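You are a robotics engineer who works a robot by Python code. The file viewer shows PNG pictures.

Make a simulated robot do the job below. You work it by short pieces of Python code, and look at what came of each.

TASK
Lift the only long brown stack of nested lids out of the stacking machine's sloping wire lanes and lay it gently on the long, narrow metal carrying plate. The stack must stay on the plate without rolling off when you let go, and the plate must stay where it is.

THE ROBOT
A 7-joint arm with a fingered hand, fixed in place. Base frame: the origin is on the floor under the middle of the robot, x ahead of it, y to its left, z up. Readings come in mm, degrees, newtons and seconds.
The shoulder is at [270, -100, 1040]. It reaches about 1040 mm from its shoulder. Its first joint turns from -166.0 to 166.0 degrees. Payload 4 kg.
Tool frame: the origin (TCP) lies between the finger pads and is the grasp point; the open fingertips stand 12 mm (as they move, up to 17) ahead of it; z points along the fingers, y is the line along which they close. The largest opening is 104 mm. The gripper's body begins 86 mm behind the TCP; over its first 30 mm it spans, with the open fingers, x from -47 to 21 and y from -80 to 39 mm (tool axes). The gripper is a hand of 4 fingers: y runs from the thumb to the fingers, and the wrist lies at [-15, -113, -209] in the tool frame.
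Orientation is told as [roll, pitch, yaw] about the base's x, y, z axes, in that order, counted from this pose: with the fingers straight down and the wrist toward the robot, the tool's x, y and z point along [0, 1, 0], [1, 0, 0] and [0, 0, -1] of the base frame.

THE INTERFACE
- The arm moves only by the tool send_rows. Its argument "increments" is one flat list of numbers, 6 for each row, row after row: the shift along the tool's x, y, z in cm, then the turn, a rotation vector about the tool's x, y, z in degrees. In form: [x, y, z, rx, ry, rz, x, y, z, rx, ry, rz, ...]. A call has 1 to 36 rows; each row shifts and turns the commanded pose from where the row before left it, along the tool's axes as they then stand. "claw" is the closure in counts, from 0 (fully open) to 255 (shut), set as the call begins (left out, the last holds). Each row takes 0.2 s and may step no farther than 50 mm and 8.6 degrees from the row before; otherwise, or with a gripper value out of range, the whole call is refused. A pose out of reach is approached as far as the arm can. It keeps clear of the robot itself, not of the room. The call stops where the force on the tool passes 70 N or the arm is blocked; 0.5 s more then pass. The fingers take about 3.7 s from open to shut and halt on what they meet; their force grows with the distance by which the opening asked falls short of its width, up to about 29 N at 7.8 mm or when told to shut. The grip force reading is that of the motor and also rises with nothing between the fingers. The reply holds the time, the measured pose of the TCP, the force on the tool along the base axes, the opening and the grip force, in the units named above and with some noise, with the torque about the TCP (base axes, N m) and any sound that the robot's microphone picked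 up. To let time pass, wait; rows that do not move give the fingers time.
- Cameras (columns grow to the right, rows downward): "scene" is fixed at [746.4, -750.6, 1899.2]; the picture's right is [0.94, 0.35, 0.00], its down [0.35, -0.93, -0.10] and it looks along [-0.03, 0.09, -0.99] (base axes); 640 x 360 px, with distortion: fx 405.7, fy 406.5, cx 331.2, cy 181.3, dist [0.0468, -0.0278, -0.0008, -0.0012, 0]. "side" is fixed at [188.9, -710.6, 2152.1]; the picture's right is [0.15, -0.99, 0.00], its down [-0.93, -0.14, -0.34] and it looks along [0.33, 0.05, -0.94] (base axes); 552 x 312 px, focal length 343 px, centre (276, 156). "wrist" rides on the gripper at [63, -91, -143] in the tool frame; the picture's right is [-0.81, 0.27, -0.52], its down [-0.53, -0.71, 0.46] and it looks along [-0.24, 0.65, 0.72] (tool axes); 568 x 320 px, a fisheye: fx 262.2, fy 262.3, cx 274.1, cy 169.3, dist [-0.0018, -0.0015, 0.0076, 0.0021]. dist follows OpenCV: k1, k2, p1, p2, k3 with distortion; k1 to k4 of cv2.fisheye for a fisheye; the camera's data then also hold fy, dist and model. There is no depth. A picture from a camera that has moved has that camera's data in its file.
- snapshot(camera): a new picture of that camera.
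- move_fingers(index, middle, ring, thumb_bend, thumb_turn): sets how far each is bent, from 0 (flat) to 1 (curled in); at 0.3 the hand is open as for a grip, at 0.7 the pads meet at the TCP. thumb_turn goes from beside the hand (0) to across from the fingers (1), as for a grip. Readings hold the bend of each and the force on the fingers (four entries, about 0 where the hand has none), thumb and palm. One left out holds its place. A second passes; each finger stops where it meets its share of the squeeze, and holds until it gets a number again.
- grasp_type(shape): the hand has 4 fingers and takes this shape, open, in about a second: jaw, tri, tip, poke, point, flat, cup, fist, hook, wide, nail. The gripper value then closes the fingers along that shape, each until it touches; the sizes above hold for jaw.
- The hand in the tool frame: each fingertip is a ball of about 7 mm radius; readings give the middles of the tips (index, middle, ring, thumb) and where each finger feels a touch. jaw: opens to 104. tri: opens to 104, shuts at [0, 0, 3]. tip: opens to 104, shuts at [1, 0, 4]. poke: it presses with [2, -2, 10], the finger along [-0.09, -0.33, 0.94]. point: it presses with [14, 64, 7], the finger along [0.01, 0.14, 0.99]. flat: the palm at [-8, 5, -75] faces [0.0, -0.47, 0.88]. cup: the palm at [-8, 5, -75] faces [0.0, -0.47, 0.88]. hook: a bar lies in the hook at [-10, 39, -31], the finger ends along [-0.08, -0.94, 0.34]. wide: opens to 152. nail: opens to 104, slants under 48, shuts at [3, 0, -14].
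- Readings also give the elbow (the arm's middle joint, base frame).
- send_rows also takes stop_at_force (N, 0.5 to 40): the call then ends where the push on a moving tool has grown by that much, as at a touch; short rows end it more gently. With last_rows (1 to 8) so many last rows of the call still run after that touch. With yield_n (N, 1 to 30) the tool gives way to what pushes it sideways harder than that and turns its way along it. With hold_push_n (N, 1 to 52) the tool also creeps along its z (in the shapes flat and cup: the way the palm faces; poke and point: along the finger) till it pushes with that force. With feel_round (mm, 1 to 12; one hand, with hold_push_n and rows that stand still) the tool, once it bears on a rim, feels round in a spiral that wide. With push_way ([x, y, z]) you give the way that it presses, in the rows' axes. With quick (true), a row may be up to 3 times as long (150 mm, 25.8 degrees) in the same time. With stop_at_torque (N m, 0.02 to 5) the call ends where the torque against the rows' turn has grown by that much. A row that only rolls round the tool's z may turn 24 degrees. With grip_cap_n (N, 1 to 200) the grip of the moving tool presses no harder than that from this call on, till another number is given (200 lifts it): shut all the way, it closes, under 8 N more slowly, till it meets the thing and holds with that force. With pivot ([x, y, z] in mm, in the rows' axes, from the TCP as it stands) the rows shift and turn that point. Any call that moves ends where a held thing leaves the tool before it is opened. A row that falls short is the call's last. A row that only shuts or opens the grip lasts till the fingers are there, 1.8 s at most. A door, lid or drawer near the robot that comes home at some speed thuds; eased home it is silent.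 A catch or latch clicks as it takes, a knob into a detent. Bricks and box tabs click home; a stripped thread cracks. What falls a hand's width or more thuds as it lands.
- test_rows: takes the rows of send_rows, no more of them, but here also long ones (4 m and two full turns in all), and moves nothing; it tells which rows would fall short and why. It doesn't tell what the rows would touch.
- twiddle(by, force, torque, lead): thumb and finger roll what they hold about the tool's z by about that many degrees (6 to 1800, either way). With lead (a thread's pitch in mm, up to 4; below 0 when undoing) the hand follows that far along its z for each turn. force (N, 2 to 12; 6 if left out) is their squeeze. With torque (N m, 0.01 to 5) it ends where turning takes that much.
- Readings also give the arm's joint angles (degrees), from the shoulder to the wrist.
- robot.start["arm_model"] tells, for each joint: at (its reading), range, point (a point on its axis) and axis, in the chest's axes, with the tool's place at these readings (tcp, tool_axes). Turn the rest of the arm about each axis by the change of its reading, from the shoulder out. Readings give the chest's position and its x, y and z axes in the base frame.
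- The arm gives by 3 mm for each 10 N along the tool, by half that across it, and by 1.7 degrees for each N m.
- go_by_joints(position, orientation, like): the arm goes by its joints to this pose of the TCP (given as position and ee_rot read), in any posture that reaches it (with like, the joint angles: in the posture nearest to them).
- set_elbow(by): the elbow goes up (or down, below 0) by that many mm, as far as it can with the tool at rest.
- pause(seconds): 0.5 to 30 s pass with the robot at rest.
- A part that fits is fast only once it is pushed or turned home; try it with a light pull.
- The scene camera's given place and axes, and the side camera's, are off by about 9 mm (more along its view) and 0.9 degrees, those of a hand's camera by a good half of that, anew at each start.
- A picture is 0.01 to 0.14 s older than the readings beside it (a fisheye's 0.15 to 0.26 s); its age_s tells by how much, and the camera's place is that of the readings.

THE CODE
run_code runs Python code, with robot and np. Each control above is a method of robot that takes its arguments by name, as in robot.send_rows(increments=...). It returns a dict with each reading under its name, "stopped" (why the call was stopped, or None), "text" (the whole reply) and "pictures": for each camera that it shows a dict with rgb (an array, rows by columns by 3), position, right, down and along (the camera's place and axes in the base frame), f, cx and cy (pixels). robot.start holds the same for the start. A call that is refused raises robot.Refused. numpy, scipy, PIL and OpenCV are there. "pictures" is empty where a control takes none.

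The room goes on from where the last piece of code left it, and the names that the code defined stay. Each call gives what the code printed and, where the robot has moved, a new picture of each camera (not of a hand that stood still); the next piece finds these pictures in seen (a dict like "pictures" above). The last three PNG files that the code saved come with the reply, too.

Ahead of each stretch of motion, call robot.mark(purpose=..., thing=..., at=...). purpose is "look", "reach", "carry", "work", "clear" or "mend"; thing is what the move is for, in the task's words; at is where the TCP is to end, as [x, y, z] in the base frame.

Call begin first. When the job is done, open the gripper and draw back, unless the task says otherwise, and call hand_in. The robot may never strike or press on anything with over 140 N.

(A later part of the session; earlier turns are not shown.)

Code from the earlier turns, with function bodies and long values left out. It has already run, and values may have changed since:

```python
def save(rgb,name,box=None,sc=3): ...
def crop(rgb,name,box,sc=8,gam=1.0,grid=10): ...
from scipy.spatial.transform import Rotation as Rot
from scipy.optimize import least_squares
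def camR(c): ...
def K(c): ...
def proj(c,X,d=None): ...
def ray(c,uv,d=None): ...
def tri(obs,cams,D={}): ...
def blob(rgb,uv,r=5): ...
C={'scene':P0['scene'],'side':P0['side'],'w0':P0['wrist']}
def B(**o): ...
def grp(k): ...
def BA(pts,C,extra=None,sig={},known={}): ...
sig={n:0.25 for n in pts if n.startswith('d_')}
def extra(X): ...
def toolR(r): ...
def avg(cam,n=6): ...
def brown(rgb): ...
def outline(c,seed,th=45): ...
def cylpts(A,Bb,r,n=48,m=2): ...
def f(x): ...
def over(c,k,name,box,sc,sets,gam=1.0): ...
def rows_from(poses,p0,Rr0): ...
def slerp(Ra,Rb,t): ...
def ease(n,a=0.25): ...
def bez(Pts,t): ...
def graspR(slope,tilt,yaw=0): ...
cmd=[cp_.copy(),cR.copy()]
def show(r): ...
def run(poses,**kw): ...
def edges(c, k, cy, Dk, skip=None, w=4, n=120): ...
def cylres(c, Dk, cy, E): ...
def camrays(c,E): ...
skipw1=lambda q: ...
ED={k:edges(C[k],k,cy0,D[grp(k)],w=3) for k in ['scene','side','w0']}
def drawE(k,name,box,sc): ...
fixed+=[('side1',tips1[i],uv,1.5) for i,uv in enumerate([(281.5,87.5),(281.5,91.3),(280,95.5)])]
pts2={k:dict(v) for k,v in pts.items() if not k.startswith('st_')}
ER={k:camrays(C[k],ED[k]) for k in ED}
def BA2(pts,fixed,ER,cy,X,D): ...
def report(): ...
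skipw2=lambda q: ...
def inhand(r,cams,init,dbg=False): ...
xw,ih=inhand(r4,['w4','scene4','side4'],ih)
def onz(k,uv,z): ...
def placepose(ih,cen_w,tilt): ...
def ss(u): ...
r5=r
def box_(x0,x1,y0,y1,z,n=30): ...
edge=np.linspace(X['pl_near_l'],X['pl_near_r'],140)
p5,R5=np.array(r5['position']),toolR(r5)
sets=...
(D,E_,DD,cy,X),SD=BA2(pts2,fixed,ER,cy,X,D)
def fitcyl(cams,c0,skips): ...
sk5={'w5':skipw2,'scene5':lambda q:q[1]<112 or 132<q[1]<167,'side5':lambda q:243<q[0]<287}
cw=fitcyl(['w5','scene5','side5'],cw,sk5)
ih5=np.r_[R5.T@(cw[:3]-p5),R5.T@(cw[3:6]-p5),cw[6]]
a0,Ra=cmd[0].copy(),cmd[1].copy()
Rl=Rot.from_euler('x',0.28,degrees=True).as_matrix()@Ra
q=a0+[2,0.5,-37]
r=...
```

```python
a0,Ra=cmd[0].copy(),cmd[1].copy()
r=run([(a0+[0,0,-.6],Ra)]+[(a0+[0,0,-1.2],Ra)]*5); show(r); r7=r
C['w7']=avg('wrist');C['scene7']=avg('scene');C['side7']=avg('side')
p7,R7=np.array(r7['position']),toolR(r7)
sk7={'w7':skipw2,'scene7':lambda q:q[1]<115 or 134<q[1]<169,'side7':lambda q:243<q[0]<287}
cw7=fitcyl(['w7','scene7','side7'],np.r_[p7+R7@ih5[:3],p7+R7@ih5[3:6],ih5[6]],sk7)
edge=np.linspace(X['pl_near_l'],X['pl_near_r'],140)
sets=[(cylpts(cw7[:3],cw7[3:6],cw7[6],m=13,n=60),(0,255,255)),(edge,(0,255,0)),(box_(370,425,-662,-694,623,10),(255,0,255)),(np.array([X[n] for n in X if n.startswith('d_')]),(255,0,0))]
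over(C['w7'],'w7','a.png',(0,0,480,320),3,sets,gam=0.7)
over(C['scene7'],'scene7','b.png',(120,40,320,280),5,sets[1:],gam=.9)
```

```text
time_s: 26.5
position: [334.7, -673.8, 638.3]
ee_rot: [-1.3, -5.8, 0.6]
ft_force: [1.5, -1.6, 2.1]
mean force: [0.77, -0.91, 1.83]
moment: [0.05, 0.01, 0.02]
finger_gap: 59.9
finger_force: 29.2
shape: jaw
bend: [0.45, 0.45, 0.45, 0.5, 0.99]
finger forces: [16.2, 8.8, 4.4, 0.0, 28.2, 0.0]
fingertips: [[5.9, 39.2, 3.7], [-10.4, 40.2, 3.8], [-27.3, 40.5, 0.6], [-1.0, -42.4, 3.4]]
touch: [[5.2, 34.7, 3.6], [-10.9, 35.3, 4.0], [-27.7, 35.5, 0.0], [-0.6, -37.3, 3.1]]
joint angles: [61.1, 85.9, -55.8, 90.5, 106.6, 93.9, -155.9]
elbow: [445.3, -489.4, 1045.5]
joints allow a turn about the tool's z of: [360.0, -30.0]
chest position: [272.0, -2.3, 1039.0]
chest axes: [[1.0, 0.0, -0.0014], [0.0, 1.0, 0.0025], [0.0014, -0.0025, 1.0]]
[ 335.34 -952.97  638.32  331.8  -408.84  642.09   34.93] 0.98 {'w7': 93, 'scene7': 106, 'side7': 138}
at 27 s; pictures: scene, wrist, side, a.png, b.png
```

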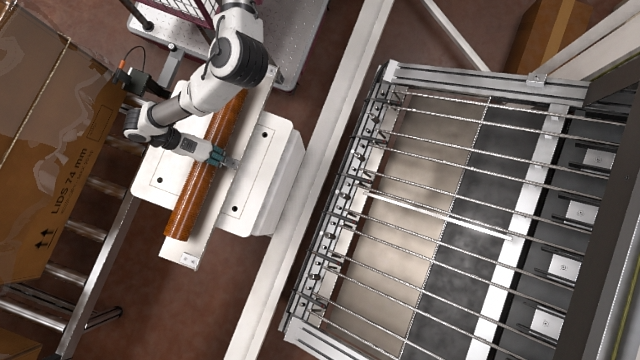

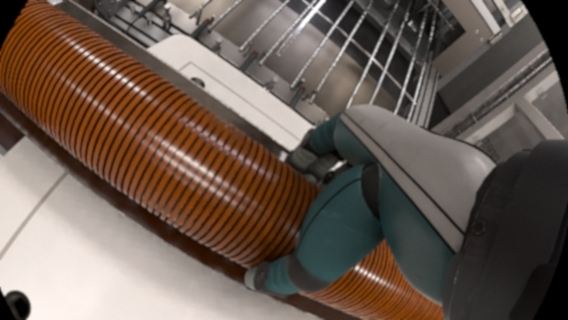

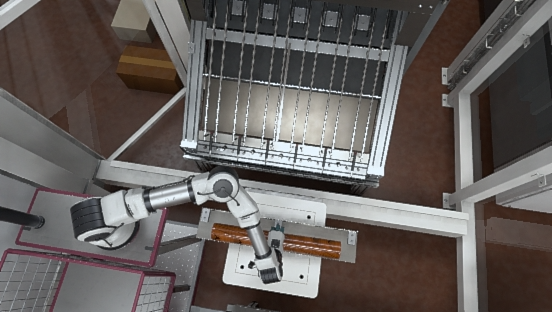

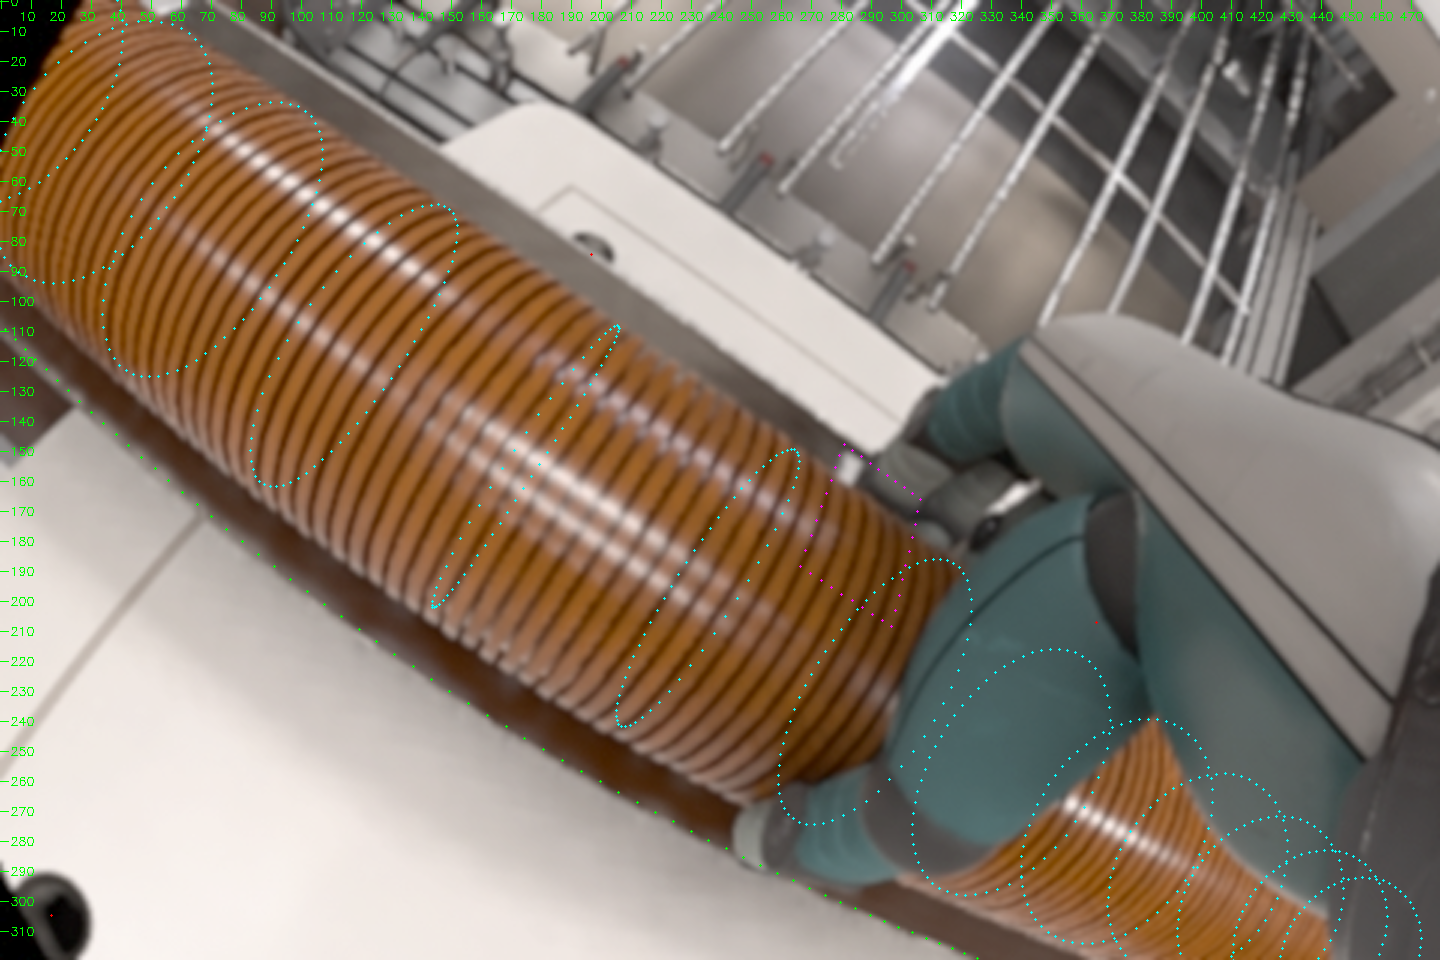

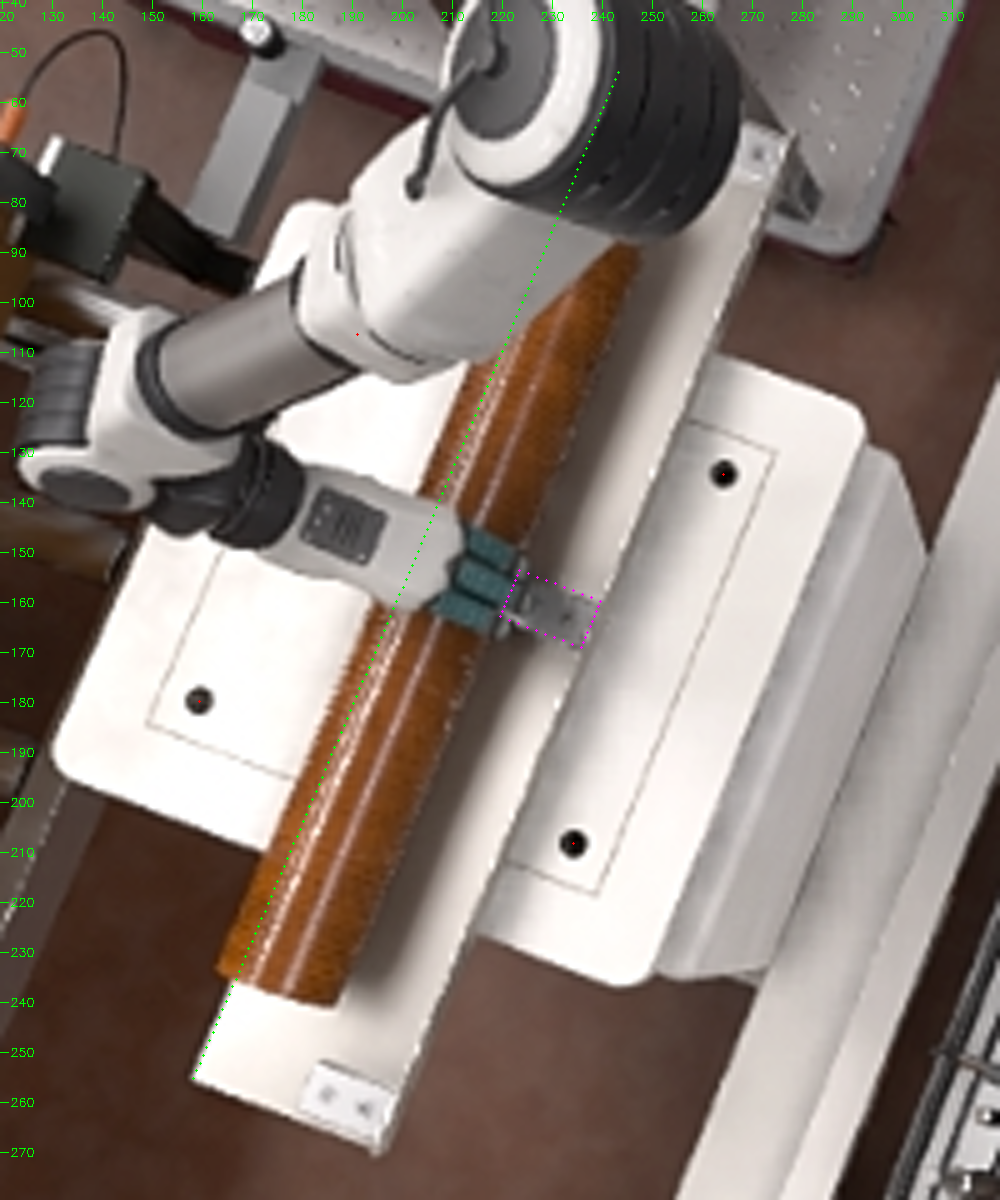

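```python
robot.mark(purpose='clear',thing='long brown stack of nested lids',at=(p7+[-15,0,170]).tolist())
hold=(cmd[0].copy(),cmd[1].copy())
r=run([hold]*3,grip_cap_n=3); show(r)
r=run([hold]*4,claw=60); show(r); r8=r
C['w8']=avg('wrist');C['scene8']=avg('scene');C['side8']=avg('side')
sk8={k[:-1]+'8':v for k,v in sk7.items()}
cw8=fitcyl(['w8','scene8','side8'],cw7,sk8)
```

```text
time_s: 27.6
position: [334.6, -673.6, 638.2]
ee_rot: [-1.3, -5.8, 0.5]
ft_force: [1.1, 0.0, 1.4]
mean force: [1.21, -0.83, 1.75]
moment: [0.0, -0.07, 0.03]
finger_gap: 67.2
finger_force: 3.5
shape: jaw
bend: [0.44, 0.44, 0.44, 0.44, 0.99]
finger forces: [3.1, 2.4, 1.2, 0.0, 5.2, 0.0]
fingertips: [[5.8, 40.0, 4.3], [-12.6, 40.4, 4.4], [-28.3, 40.8, 0.4], [-0.2, -43.8, 3.4]]
touch: [[5.5, 35.0, 4.1], [-11.2, 35.4, 3.8], [-27.9, 35.5, 0.4], [-0.3, -37.9, 2.8]]
joint angles: [61.1, 85.9, -55.8, 90.6, 106.7, 93.8, -155.9]
elbow: [445.3, -489.4, 1045.5]
joints allow a turn about the tool's z of: [360.0, -30.0]
chest position: [272.0, -2.3, 1039.0]
chest axes: [[1.0, 0.0, -0.0014], [0.0, 1.0, 0.0025], [0.0014, -0.0025, 1.0]]
time_s: 29.5
position: [334.2, -673.4, 637.8]
ee_rot: [-1.3, -5.8, 0.6]
ft_force: [0.3, -0.1, -0.6]
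mean force: [0.23, 0.0, -0.18]
moment: [-0.01, 0.0, -0.02]
finger_gap: 77.8
finger_force: 0.0
shape: jaw
bend: [0.4, 0.4, 0.4, 0.41, 0.99]
finger forces: [0.0, 0.0, 0.0, 0.0, 0.0, 0.0]
fingertips: [[5.7, 46.4, 3.9], [-10.4, 47.0, 3.6], [-28.2, 47.3, -0.5], [0.3, -48.8, 1.8]]
joint angles: [61.1, 85.9, -55.8, 90.6, 106.6, 93.8, -156.0]
elbow: [445.3, -489.4, 1045.5]
joints allow a turn about the tool's z of: [360.0, -30.0]
chest position: [272.0, -2.3, 1039.0]
chest axes: [[1.0, 0.0, -0.0014], [0.0, 1.0, 0.0025], [0.0014, -0.0025, 1.0]]
[ 337.58 -952.46  637.84  333.63 -408.31  642.06   34.91] 0.97 {'w8': 88, 'scene8': 107, 'side8': 138}
at 30 s; pictures: scene, wrist, side
```

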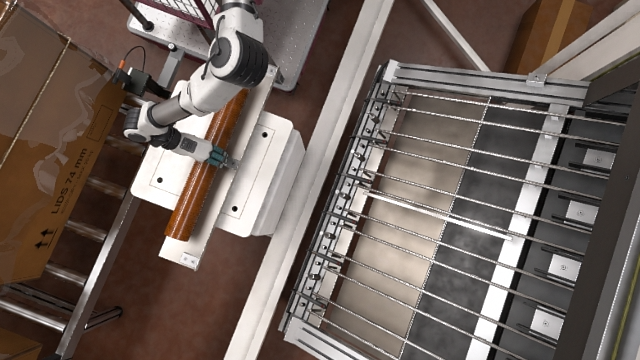

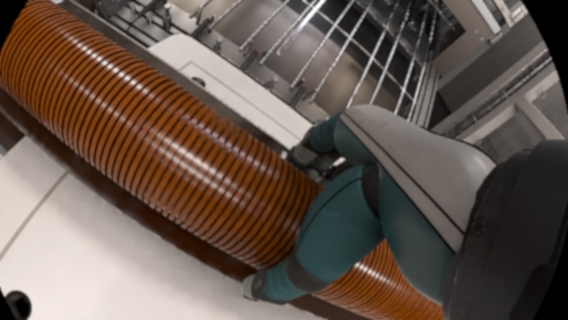

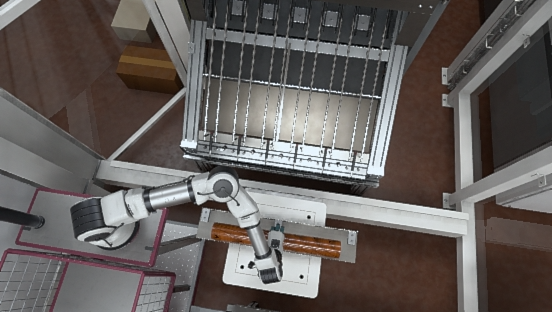

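```python
r=robot.pause(seconds=1.5); print(r['time_s'],r['finger forces'],r.get('touch'))
C['w9']=avg('wrist');C['scene9']=avg('scene');C['side9']=avg('side')
cw9=fitcyl(['w9','scene9','side9'],cw8,{k[:-1]+'9':v for k,v in sk7.items()})
d=lambda a,b:np.clip(128+3*(C[a]['rgb'].astype(int)-C[b]['rgb']),0,255).astype(np.uint8)
save(np.vstack([d('w8','w7'),d('w9','w8')]),'a.png',sc=2)
```

```text
31.0 [0.0, 0.0, 0.1, 0.0, 0.0, 0.0] None
[ 337.49 -952.43  637.67  333.41 -408.5   642.37   34.97] 0.92 {'w9': 92, 'scene9': 107, 'side9': 138}
at 31 s; pictures: scene, wrist, side, a.png
```

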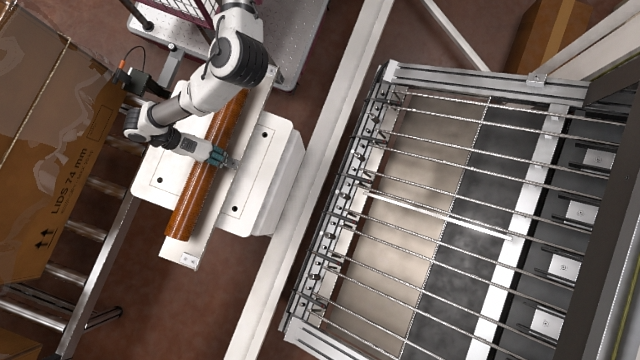

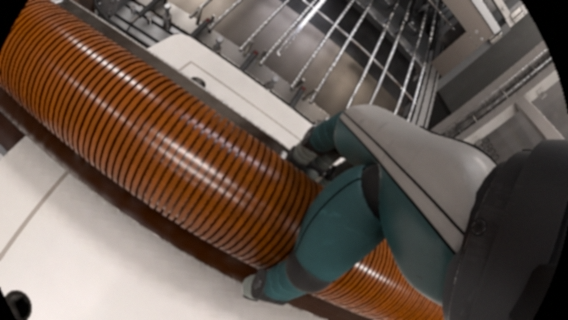

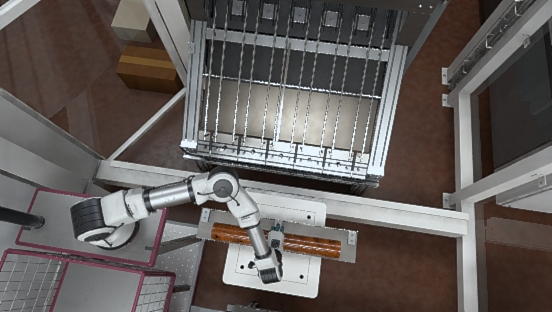

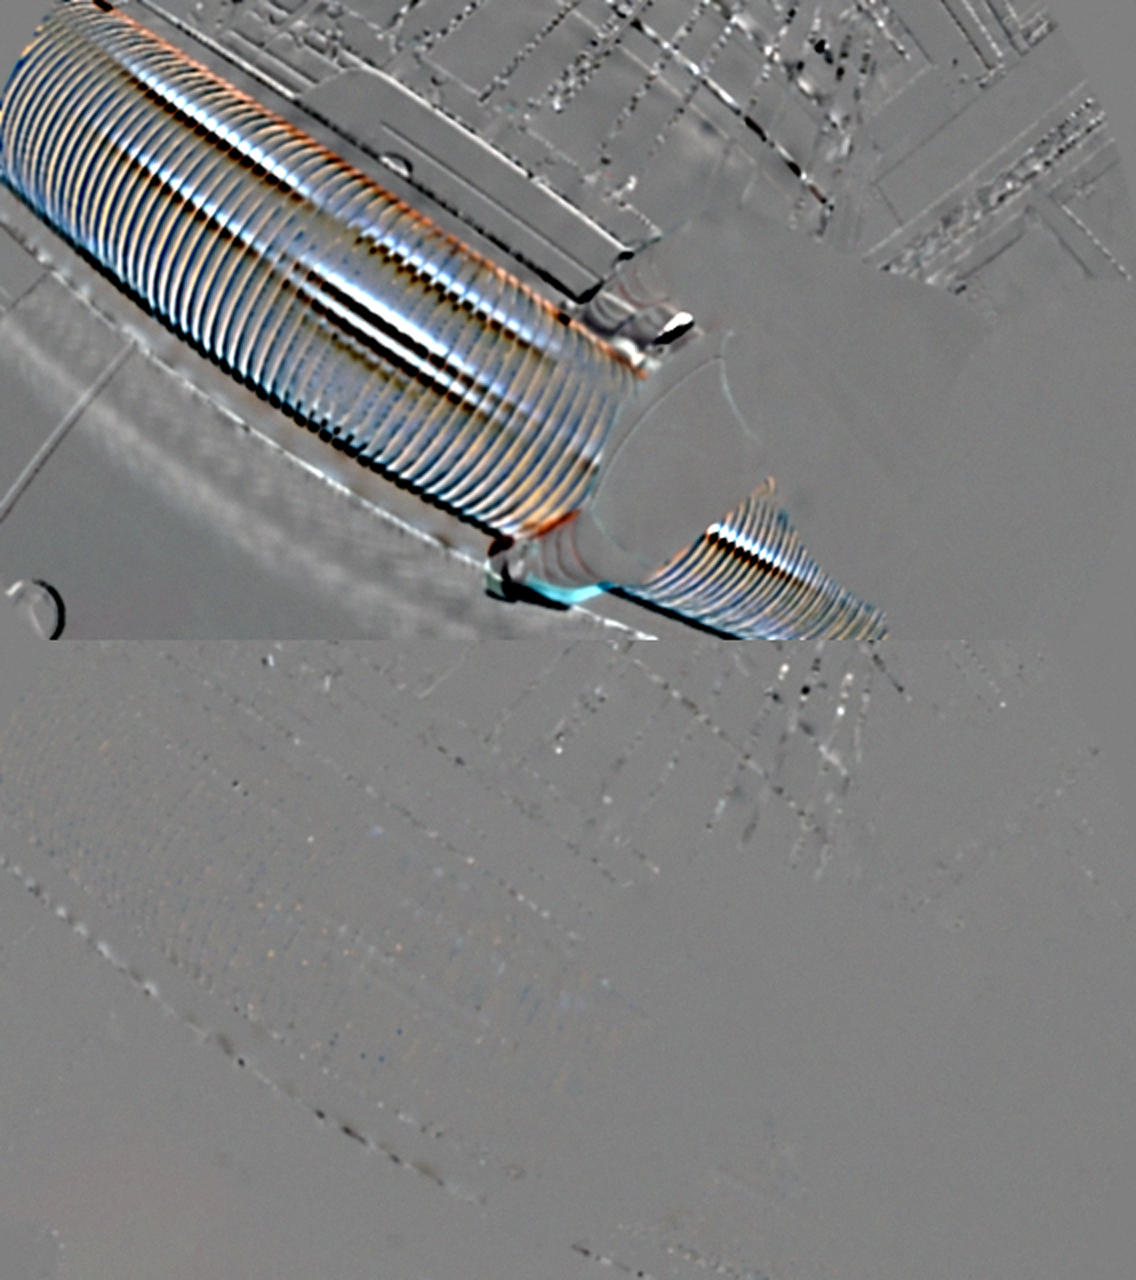

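```python
a0,Ra=cmd[0].copy(),cmd[1].copy(); q=a0-190*Ra[:,2]
poses=[(a0,Ra)]*2+[(a0+(q-a0)*t,Ra) for t in ease(11,.45)]
t=robot.test_rows(increments=rows_from(poses,*cmd))['text']; print(t)
if t.startswith('every row'):
    robot.mark(purpose='clear',thing='long brown stack of nested lids',at=q.tolist())
    r=run(poses,claw=0,grip_cap_n=200); show(r)
    C['wA']=avg('wrist');C['sceneA']=avg('scene');C['sideA']=avg('side')
    sets=[(cylpts(cw9[:3],cw9[3:6],cw9[6],m=5,n=60),(0,255,255)),(edge,(0,255,0)),(np.array([X[n] for n in X if n[0] in 'db']),(255,0,0))]
    over(C['sceneA'],'sceneA','b.png',(120,40,320,280),5,sets,gam=1.3)
    over(C['sideA'],'sideA','c.png',(185,180,375,305),8,sets,gam=.9)
```

```text
every row is in reach
fingertips at the last pose, as now bent (base frame): [[361.0, -664.0, 827.0], [361.0, -681.0, 828.0], [361.0, -698.0, 832.0], [266.0, -670.0, 819.0]]
time_s: 34.6
position: [313.3, -669.3, 825.7]
ee_rot: [-1.3, -5.7, 0.6]
ft_force: [0.3, -1.4, 0.2]
moment: [0.03, -0.01, 0.0]
finger_gap: 98.1
finger_force: 0.0
shape: jaw
bend: [0.3, 0.3, 0.29, 0.34, 0.97]
finger forces: [0.0, 0.0, 0.0, 0.1, 0.0, 0.1]
fingertips: [[5.6, 58.9, 3.2], [-11.4, 58.5, 3.8], [-27.6, 60.7, 1.5], [-0.2, -60.1, 1.0]]
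joint angles: [60.6, 65.2, -60.6, 98.1, 89.3, 96.4, -151.6]
elbow: [432.7, -461.4, 1201.8]
joints allow a turn about the tool's z of: [120.0, -130.0]
chest position: [271.9, -2.2, 1039.0]
chest axes: [[1.0, 0.0, -0.0014], [0.0, 1.0, 0.0024], [0.0014, -0.0024, 1.0]]
at 35 s; pictures: scene, wrist, side, b.png, c.png
```

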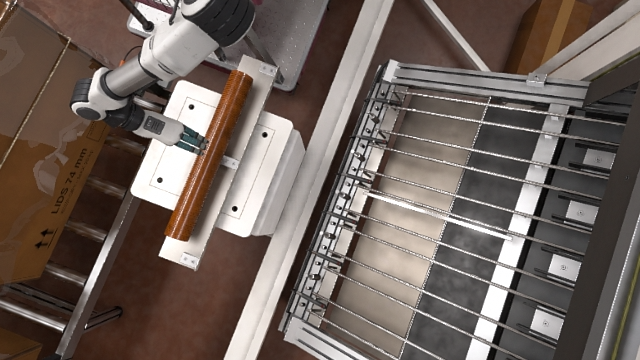

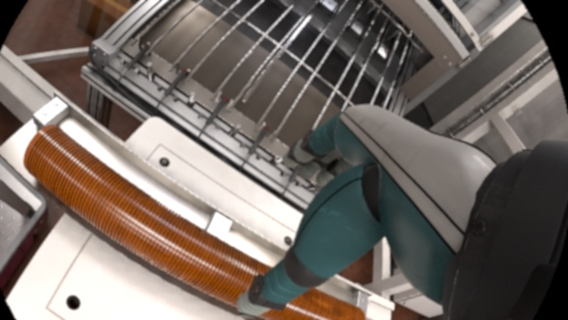

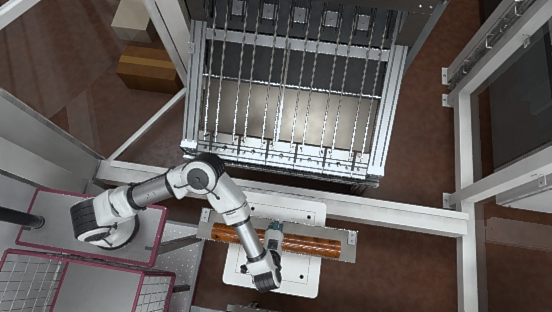

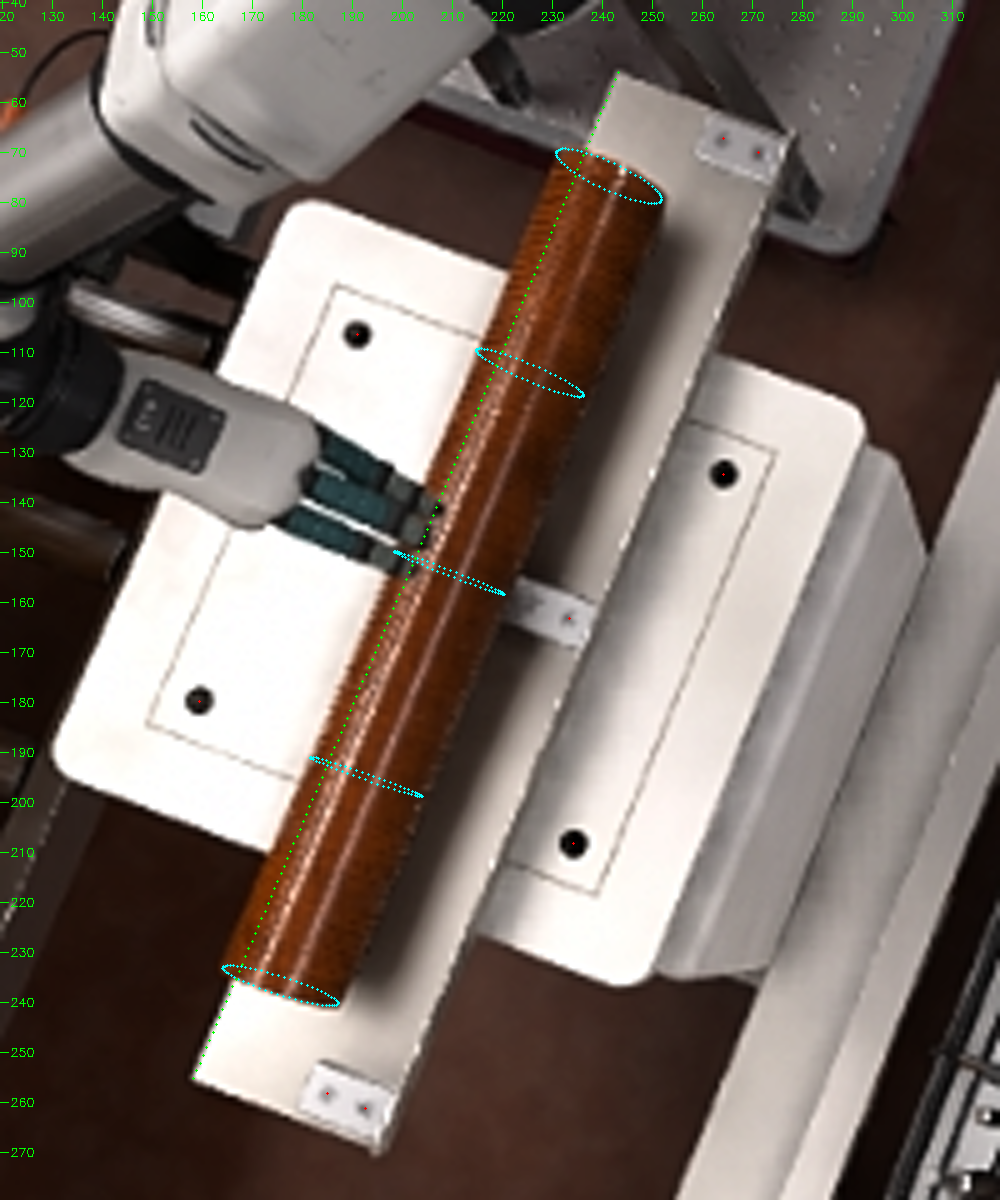

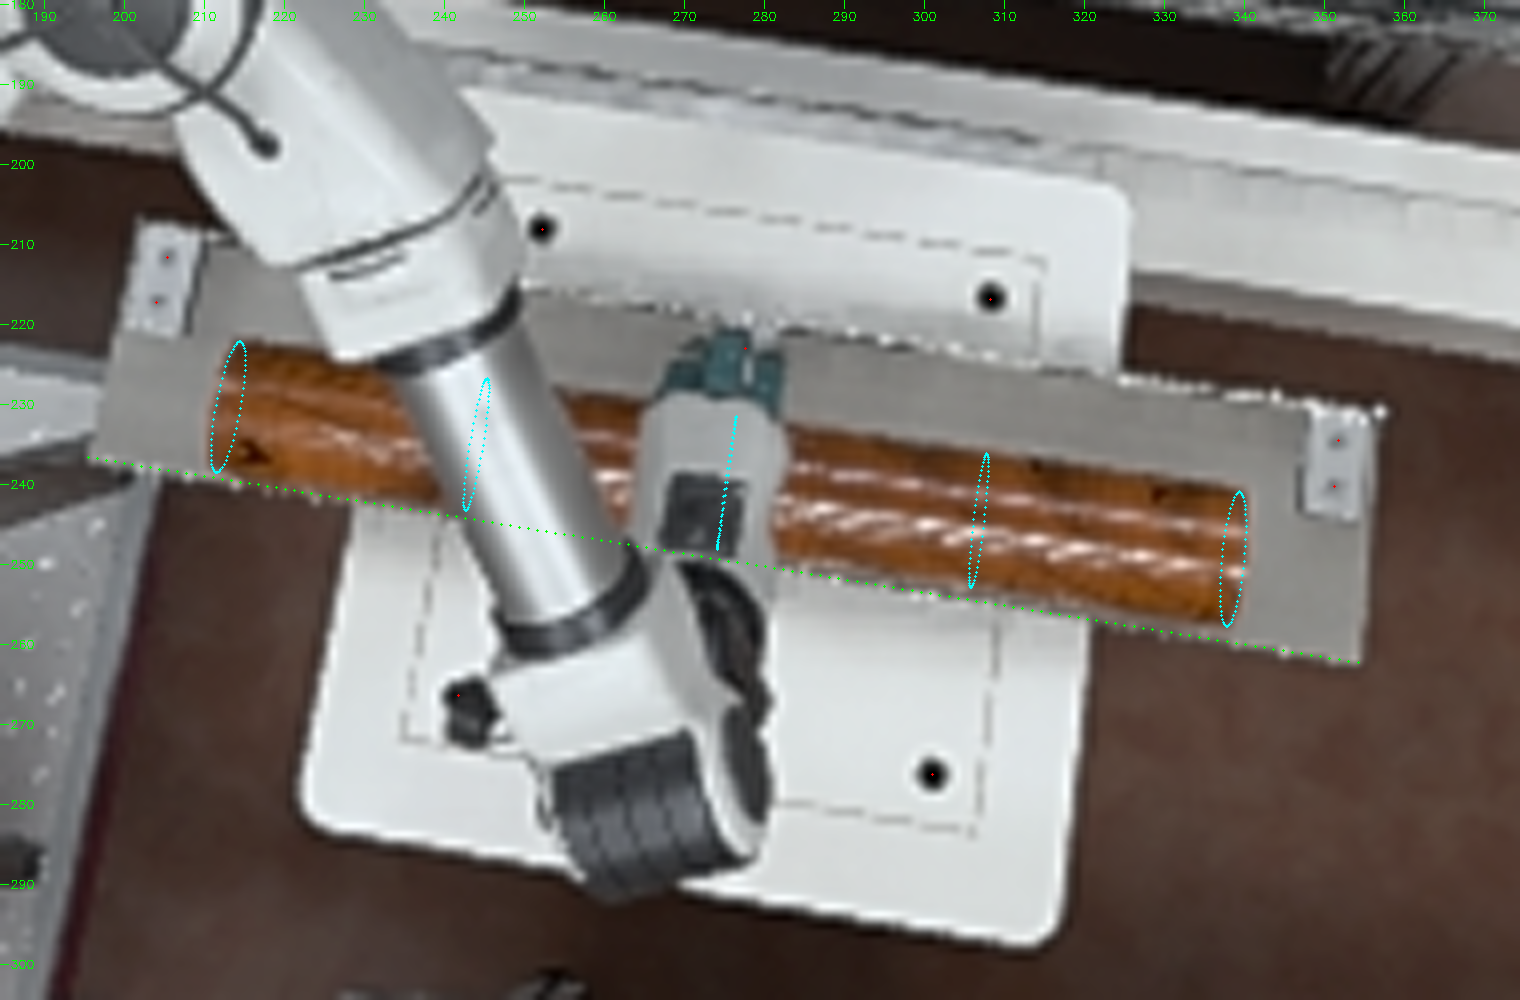

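Request:
hand_in()

```text
Handed in.
```

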